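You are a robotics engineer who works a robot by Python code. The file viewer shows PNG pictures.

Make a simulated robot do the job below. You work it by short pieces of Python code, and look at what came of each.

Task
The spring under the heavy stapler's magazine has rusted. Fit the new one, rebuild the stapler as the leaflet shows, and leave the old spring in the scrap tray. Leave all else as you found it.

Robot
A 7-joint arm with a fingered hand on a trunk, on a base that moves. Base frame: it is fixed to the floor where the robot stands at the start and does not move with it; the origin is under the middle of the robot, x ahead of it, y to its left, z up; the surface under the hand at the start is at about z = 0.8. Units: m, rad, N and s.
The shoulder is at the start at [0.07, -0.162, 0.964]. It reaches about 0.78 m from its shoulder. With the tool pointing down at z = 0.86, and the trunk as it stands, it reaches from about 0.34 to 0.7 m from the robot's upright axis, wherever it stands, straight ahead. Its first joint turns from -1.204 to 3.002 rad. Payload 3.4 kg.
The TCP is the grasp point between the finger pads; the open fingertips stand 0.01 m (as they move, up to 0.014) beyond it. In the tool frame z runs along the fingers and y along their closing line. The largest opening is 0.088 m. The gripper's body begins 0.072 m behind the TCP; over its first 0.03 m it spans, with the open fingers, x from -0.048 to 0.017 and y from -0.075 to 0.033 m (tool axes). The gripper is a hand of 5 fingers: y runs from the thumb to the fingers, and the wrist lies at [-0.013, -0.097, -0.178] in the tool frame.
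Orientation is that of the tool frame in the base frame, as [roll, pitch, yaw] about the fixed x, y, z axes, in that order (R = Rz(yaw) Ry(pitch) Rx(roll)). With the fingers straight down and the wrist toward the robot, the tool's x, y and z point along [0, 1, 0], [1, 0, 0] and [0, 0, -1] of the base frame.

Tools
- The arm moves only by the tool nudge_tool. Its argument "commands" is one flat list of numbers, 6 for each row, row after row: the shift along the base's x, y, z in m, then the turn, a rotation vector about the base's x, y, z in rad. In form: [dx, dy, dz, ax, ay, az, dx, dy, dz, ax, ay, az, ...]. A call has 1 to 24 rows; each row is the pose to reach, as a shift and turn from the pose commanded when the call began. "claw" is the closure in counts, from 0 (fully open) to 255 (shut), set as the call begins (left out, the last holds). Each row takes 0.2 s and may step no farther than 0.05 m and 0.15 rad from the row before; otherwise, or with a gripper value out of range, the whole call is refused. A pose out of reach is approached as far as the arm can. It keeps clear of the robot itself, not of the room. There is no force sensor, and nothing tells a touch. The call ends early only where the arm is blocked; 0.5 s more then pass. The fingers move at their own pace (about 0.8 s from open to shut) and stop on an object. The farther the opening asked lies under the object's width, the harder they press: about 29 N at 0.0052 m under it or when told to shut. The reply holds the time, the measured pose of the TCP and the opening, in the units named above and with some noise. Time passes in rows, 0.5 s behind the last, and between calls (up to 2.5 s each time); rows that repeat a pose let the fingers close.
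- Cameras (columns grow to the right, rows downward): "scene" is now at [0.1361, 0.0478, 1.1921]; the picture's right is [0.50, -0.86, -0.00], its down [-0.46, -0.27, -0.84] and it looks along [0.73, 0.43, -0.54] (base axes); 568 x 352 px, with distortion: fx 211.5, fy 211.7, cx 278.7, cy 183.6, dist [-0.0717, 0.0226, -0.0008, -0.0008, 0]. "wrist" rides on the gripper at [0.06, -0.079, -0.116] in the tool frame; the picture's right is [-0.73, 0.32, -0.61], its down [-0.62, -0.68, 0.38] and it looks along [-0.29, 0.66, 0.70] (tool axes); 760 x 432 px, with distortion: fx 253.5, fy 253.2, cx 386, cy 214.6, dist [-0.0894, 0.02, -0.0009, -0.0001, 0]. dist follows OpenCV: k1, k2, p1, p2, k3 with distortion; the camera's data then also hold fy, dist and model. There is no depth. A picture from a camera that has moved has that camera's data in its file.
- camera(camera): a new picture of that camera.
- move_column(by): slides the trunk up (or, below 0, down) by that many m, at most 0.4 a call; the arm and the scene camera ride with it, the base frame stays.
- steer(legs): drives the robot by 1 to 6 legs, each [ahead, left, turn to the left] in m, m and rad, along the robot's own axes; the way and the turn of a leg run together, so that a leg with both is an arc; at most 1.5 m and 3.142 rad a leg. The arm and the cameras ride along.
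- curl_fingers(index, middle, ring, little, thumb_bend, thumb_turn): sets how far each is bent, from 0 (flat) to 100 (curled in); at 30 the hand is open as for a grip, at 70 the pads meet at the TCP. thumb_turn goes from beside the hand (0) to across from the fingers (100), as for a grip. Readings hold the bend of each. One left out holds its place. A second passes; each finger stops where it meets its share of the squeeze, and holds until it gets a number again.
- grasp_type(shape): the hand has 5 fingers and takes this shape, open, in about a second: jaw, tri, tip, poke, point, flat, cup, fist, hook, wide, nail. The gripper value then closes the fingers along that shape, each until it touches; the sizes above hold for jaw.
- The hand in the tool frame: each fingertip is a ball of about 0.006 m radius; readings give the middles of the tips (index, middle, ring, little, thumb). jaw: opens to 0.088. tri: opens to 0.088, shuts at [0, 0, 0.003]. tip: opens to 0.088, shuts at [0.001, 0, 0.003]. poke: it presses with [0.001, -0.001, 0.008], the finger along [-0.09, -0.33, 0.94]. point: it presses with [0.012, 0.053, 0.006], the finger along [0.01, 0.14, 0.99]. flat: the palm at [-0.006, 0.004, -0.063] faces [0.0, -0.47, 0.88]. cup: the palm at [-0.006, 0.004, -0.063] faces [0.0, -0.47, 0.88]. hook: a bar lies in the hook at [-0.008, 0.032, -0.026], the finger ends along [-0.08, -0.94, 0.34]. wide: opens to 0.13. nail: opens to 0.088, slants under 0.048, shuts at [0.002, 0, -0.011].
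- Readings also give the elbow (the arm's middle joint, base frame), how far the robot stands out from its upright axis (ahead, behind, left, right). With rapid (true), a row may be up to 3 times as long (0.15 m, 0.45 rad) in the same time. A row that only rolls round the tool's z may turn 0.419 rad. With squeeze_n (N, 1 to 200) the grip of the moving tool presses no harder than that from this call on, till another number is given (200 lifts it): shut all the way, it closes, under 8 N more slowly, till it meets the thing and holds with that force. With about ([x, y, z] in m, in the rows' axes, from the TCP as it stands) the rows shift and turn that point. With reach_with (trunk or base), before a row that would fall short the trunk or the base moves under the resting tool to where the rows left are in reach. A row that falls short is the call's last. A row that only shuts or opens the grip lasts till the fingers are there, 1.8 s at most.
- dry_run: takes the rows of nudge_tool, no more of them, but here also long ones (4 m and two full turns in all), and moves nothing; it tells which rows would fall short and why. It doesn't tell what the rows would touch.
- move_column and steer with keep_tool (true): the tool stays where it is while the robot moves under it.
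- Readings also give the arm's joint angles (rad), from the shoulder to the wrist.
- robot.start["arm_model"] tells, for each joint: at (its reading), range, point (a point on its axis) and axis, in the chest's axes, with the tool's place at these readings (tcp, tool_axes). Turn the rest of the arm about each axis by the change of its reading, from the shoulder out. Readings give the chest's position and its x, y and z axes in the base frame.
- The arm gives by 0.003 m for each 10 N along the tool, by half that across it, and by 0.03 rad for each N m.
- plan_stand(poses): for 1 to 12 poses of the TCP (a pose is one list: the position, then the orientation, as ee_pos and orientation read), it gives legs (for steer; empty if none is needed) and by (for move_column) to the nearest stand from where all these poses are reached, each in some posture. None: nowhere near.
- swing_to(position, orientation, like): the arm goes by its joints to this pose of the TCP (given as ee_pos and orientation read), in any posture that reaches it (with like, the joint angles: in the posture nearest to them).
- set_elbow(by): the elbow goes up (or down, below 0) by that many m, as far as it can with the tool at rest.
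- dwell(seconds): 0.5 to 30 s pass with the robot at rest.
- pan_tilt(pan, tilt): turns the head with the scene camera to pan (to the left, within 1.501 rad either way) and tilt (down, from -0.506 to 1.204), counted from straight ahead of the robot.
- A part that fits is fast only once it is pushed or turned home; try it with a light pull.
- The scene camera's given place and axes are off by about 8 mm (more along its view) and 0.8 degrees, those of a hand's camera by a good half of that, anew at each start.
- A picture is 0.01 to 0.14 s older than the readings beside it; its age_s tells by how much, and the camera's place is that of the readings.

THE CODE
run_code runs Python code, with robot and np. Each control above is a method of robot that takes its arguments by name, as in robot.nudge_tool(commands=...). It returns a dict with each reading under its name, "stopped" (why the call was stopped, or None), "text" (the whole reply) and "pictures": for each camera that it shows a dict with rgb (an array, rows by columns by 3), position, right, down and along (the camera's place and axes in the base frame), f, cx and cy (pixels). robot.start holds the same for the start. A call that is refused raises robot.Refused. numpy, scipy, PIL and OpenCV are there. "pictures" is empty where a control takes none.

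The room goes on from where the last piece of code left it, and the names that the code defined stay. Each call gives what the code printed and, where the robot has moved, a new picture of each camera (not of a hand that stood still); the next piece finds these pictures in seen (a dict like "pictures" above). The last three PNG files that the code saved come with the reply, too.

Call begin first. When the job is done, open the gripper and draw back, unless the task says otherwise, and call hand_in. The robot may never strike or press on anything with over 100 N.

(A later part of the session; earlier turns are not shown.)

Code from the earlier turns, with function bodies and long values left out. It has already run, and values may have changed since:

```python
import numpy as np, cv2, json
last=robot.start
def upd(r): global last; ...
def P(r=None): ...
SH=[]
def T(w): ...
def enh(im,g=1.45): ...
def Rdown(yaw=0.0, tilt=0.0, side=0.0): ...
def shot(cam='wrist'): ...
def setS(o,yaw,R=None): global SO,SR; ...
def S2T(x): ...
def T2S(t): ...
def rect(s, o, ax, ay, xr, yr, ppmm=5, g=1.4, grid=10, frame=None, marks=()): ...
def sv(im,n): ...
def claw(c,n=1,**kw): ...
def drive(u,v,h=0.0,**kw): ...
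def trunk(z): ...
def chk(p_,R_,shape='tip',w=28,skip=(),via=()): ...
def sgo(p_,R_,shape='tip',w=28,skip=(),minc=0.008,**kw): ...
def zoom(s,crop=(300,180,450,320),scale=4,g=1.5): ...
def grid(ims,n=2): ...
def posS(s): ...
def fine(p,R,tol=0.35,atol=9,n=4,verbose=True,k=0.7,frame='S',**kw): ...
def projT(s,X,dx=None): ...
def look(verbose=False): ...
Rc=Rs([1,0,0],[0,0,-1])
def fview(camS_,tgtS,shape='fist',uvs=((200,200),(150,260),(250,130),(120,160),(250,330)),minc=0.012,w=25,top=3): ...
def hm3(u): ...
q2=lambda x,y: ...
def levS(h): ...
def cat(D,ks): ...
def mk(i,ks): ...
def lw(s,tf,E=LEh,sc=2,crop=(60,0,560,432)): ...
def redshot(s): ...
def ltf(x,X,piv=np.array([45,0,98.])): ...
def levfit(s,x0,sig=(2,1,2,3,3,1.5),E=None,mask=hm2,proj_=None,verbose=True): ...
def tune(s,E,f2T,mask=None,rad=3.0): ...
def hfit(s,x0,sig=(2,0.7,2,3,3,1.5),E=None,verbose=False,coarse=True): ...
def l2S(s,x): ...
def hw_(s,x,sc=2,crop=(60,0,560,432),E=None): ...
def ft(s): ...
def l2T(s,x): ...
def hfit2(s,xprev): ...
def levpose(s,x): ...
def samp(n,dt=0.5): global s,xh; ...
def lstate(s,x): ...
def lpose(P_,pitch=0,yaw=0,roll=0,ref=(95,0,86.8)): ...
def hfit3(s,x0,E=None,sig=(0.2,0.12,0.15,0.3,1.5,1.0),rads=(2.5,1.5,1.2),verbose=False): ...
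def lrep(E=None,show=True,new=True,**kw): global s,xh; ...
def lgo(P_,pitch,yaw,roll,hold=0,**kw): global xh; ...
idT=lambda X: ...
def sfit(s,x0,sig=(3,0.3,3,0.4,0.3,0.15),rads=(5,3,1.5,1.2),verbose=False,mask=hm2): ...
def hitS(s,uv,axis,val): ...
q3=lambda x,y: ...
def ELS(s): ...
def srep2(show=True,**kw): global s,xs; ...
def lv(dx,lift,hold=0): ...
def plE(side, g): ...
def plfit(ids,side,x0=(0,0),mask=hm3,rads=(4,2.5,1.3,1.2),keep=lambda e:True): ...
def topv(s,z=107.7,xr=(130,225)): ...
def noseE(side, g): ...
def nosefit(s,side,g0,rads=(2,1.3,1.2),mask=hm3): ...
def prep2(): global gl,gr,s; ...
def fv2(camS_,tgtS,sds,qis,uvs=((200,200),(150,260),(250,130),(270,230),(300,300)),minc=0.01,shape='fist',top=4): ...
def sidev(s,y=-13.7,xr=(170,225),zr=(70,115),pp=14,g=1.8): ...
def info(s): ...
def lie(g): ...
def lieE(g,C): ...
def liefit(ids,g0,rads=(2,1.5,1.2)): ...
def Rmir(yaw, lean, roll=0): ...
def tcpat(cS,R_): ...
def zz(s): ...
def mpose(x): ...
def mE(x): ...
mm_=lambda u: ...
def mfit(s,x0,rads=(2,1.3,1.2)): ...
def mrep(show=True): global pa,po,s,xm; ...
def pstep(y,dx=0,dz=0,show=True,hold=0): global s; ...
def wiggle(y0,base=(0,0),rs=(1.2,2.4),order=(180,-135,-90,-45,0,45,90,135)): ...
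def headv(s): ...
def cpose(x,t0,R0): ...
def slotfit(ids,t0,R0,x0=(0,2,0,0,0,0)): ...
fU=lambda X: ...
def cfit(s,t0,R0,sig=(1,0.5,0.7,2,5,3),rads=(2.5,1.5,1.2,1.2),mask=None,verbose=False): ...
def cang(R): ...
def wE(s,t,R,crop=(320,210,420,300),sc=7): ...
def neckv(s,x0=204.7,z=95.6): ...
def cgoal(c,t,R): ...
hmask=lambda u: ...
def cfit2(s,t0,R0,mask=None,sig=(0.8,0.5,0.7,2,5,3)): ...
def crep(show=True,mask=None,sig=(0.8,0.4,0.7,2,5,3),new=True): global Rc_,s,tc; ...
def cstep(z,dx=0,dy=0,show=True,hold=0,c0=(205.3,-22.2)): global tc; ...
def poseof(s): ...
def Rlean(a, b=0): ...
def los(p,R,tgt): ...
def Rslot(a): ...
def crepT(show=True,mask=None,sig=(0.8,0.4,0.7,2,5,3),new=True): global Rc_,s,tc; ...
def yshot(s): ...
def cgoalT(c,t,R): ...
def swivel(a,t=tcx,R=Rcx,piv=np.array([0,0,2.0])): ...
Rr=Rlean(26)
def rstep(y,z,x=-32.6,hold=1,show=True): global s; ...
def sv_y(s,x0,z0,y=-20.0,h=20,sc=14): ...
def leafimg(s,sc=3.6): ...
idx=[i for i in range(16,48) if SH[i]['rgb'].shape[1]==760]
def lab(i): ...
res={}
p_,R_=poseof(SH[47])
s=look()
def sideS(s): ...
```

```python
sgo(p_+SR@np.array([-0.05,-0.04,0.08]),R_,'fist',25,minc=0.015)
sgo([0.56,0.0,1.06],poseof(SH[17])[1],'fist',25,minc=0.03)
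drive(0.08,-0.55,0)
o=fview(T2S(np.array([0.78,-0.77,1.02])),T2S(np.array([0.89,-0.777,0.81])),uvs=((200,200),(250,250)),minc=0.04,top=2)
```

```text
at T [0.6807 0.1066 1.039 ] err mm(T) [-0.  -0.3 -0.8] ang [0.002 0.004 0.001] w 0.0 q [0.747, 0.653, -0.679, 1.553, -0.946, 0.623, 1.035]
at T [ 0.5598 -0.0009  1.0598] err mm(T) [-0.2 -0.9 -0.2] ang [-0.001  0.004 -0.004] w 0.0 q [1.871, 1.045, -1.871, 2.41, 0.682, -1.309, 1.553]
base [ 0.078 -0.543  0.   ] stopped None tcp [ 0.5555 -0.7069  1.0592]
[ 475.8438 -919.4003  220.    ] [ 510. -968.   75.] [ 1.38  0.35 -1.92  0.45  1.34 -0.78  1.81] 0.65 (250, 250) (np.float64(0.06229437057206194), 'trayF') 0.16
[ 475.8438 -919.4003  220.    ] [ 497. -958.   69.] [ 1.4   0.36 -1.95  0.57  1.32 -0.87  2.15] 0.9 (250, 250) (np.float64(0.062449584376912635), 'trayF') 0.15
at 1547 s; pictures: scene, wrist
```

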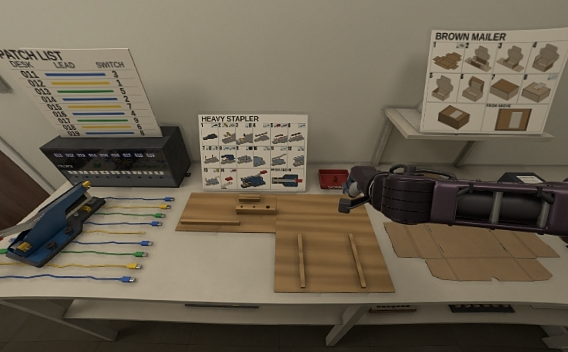

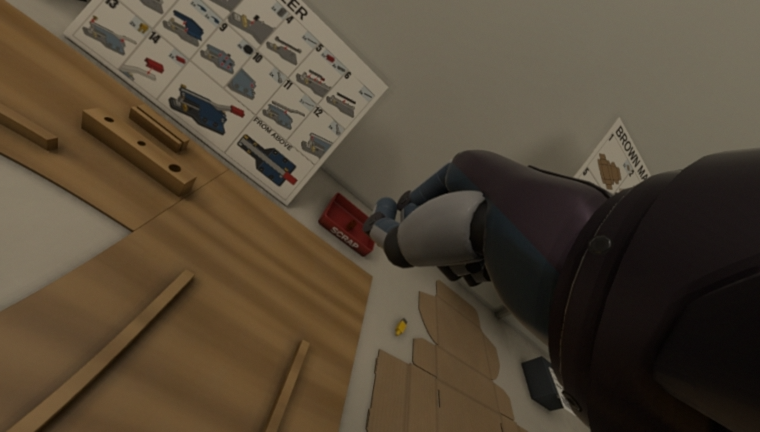

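```python
sgo([0.74,-0.80,0.98],Rdown(0.0,0.1,0.0) if False else poseof(SH[20])[1],'fist',25,minc=0.04,hold=2); s=shot()
uv=projT(s,[[890,-777,810]])[0].astype(int); print(uv)
sv(zoom(s,(max(uv[0]-80,0),max(uv[1]-70,0),uv[0]+80,uv[1]+70),5,1.8),'a')
```

```text
at T [ 0.7418 -0.7998  0.981 ] err mm(T) [1.8 0.2 1. ] ang [ 0.002 -0.003 -0.003] w 0.0 q [1.655, 0.73, -1.862, 1.086, 1.682, -0.747, 0.086]
[354 212]
at 1549 s; pictures: scene, wrist, a.png
```

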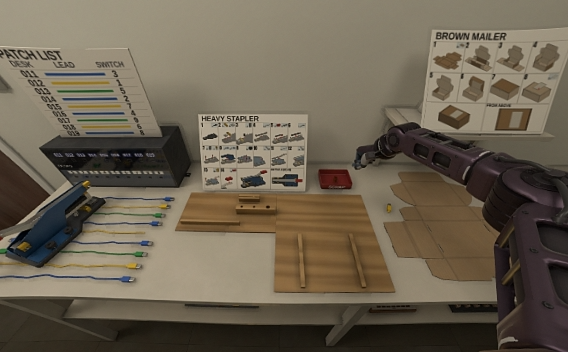

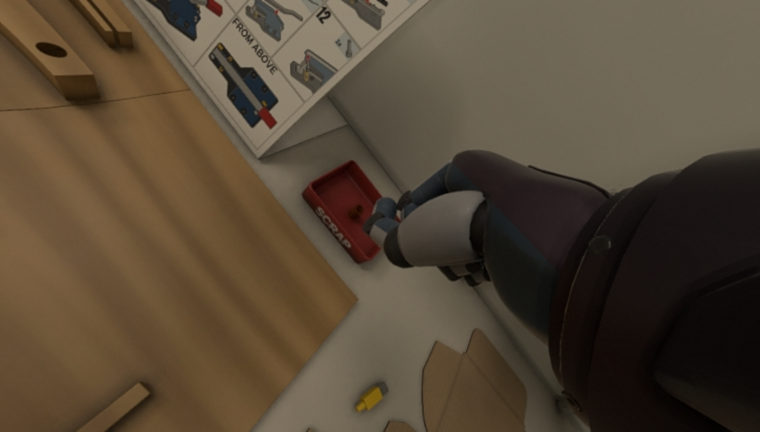

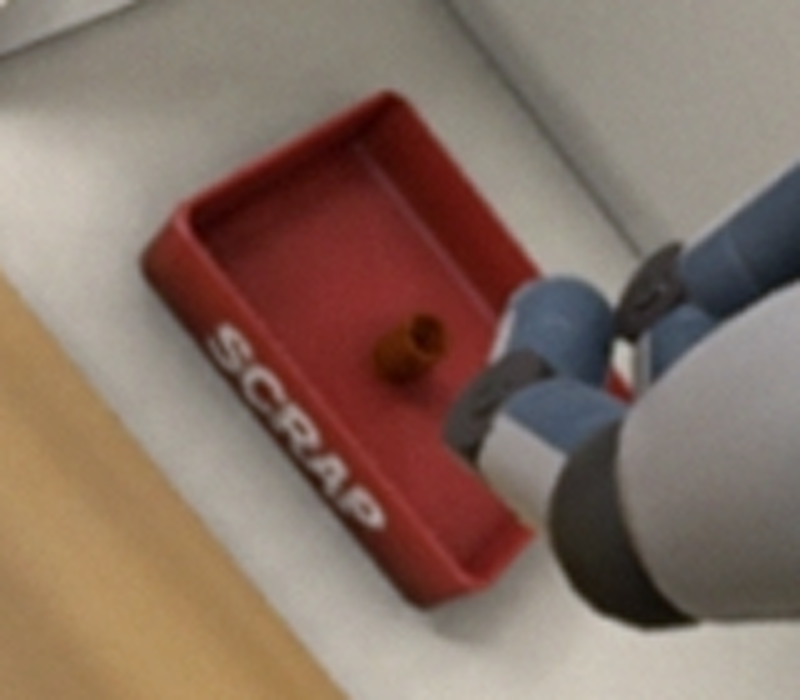

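```python
sgo([0.55,-0.70,1.05],poseof(SH[20])[1],'fist',25,minc=0.04)
upd(robot.grasp_type(shape='jaw')); claw(0,3)
drive(0.0,0.0,0.0); drive(0.0,0.0,-np.radians(18.5))
s=shot('scene'); print(last['grip_width'],T(P()),last['chest position'],robot.start['chest position'])
sv(cv2.resize(np.hstack([enh(robot.start['pictures']['scene']['rgb'],1.3),enh(s['rgb'],1.3)]),None,fx=1.7,fy=1.7,interpolation=cv2.INTER_CUBIC),'a')
```

```text
at T [ 0.5516 -0.7009  1.0501] err mm(T) [ 1.6 -0.9  0.1] ang [-0.001  0.001  0.003] w 0.0 q [2.002, 1.021, -1.95, 2.185, 1.206, -1.044, 1.012]
base [-0.     0.01  -0.003] stopped None tcp [ 0.4753 -0.1476  1.0503]
base [ 0.002 -0.004 -0.316] stopped None tcp [ 0.4049 -0.298   1.0494]
0.083 [ 0.4049 -0.298   1.0494] [0.0054, -0.0034, 1.1902] [0.0009, -0.0009, 0.9631]
at 1558 s; pictures: scene, wrist, a.png
```

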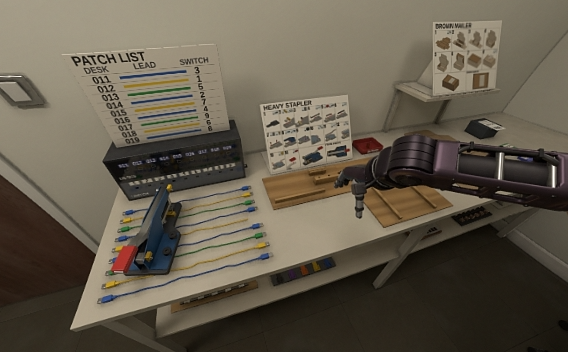

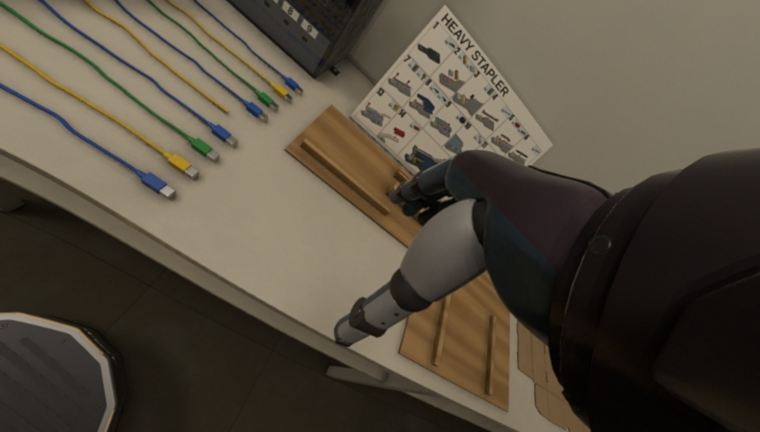

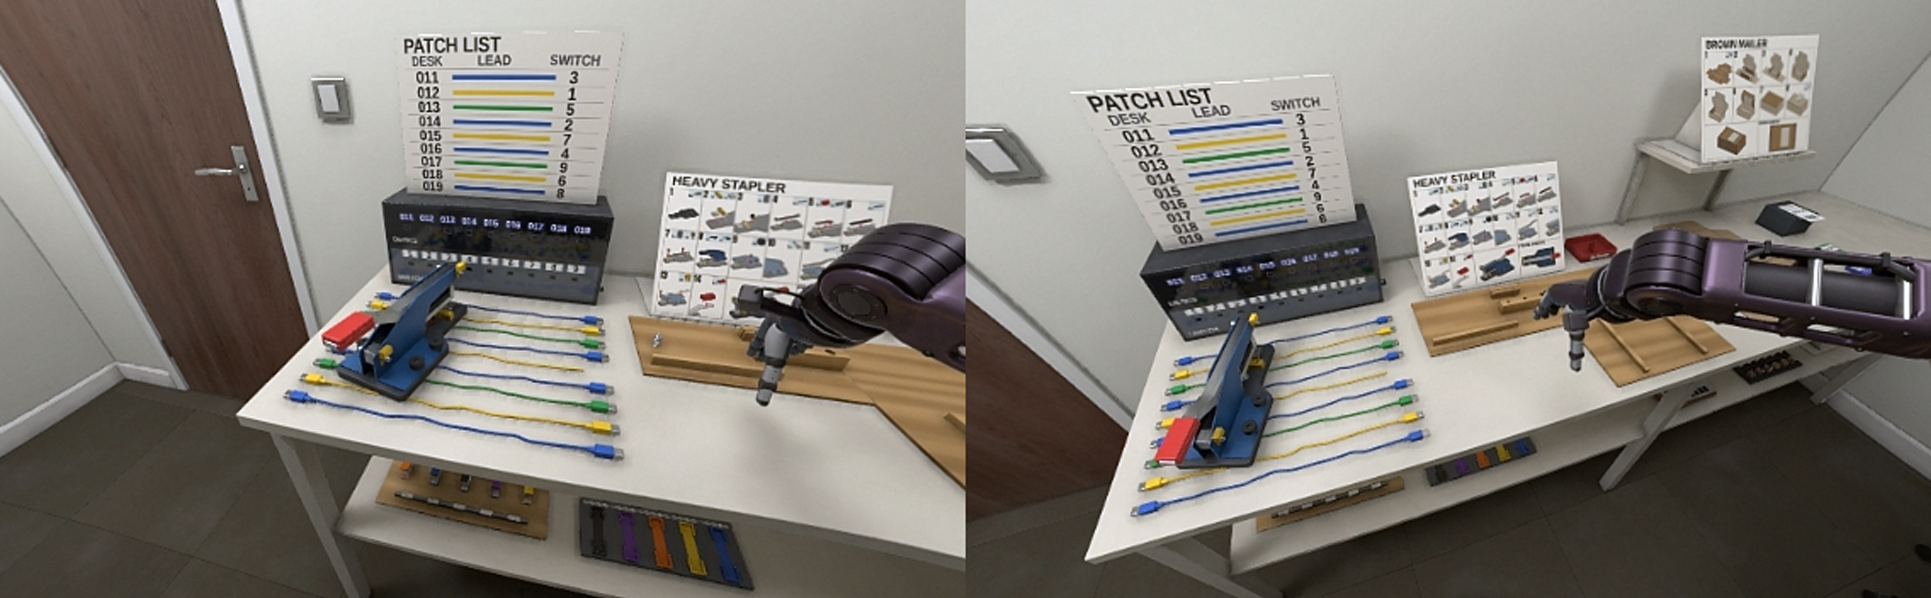

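Request:
hand_in()

```text
Handed in.
```

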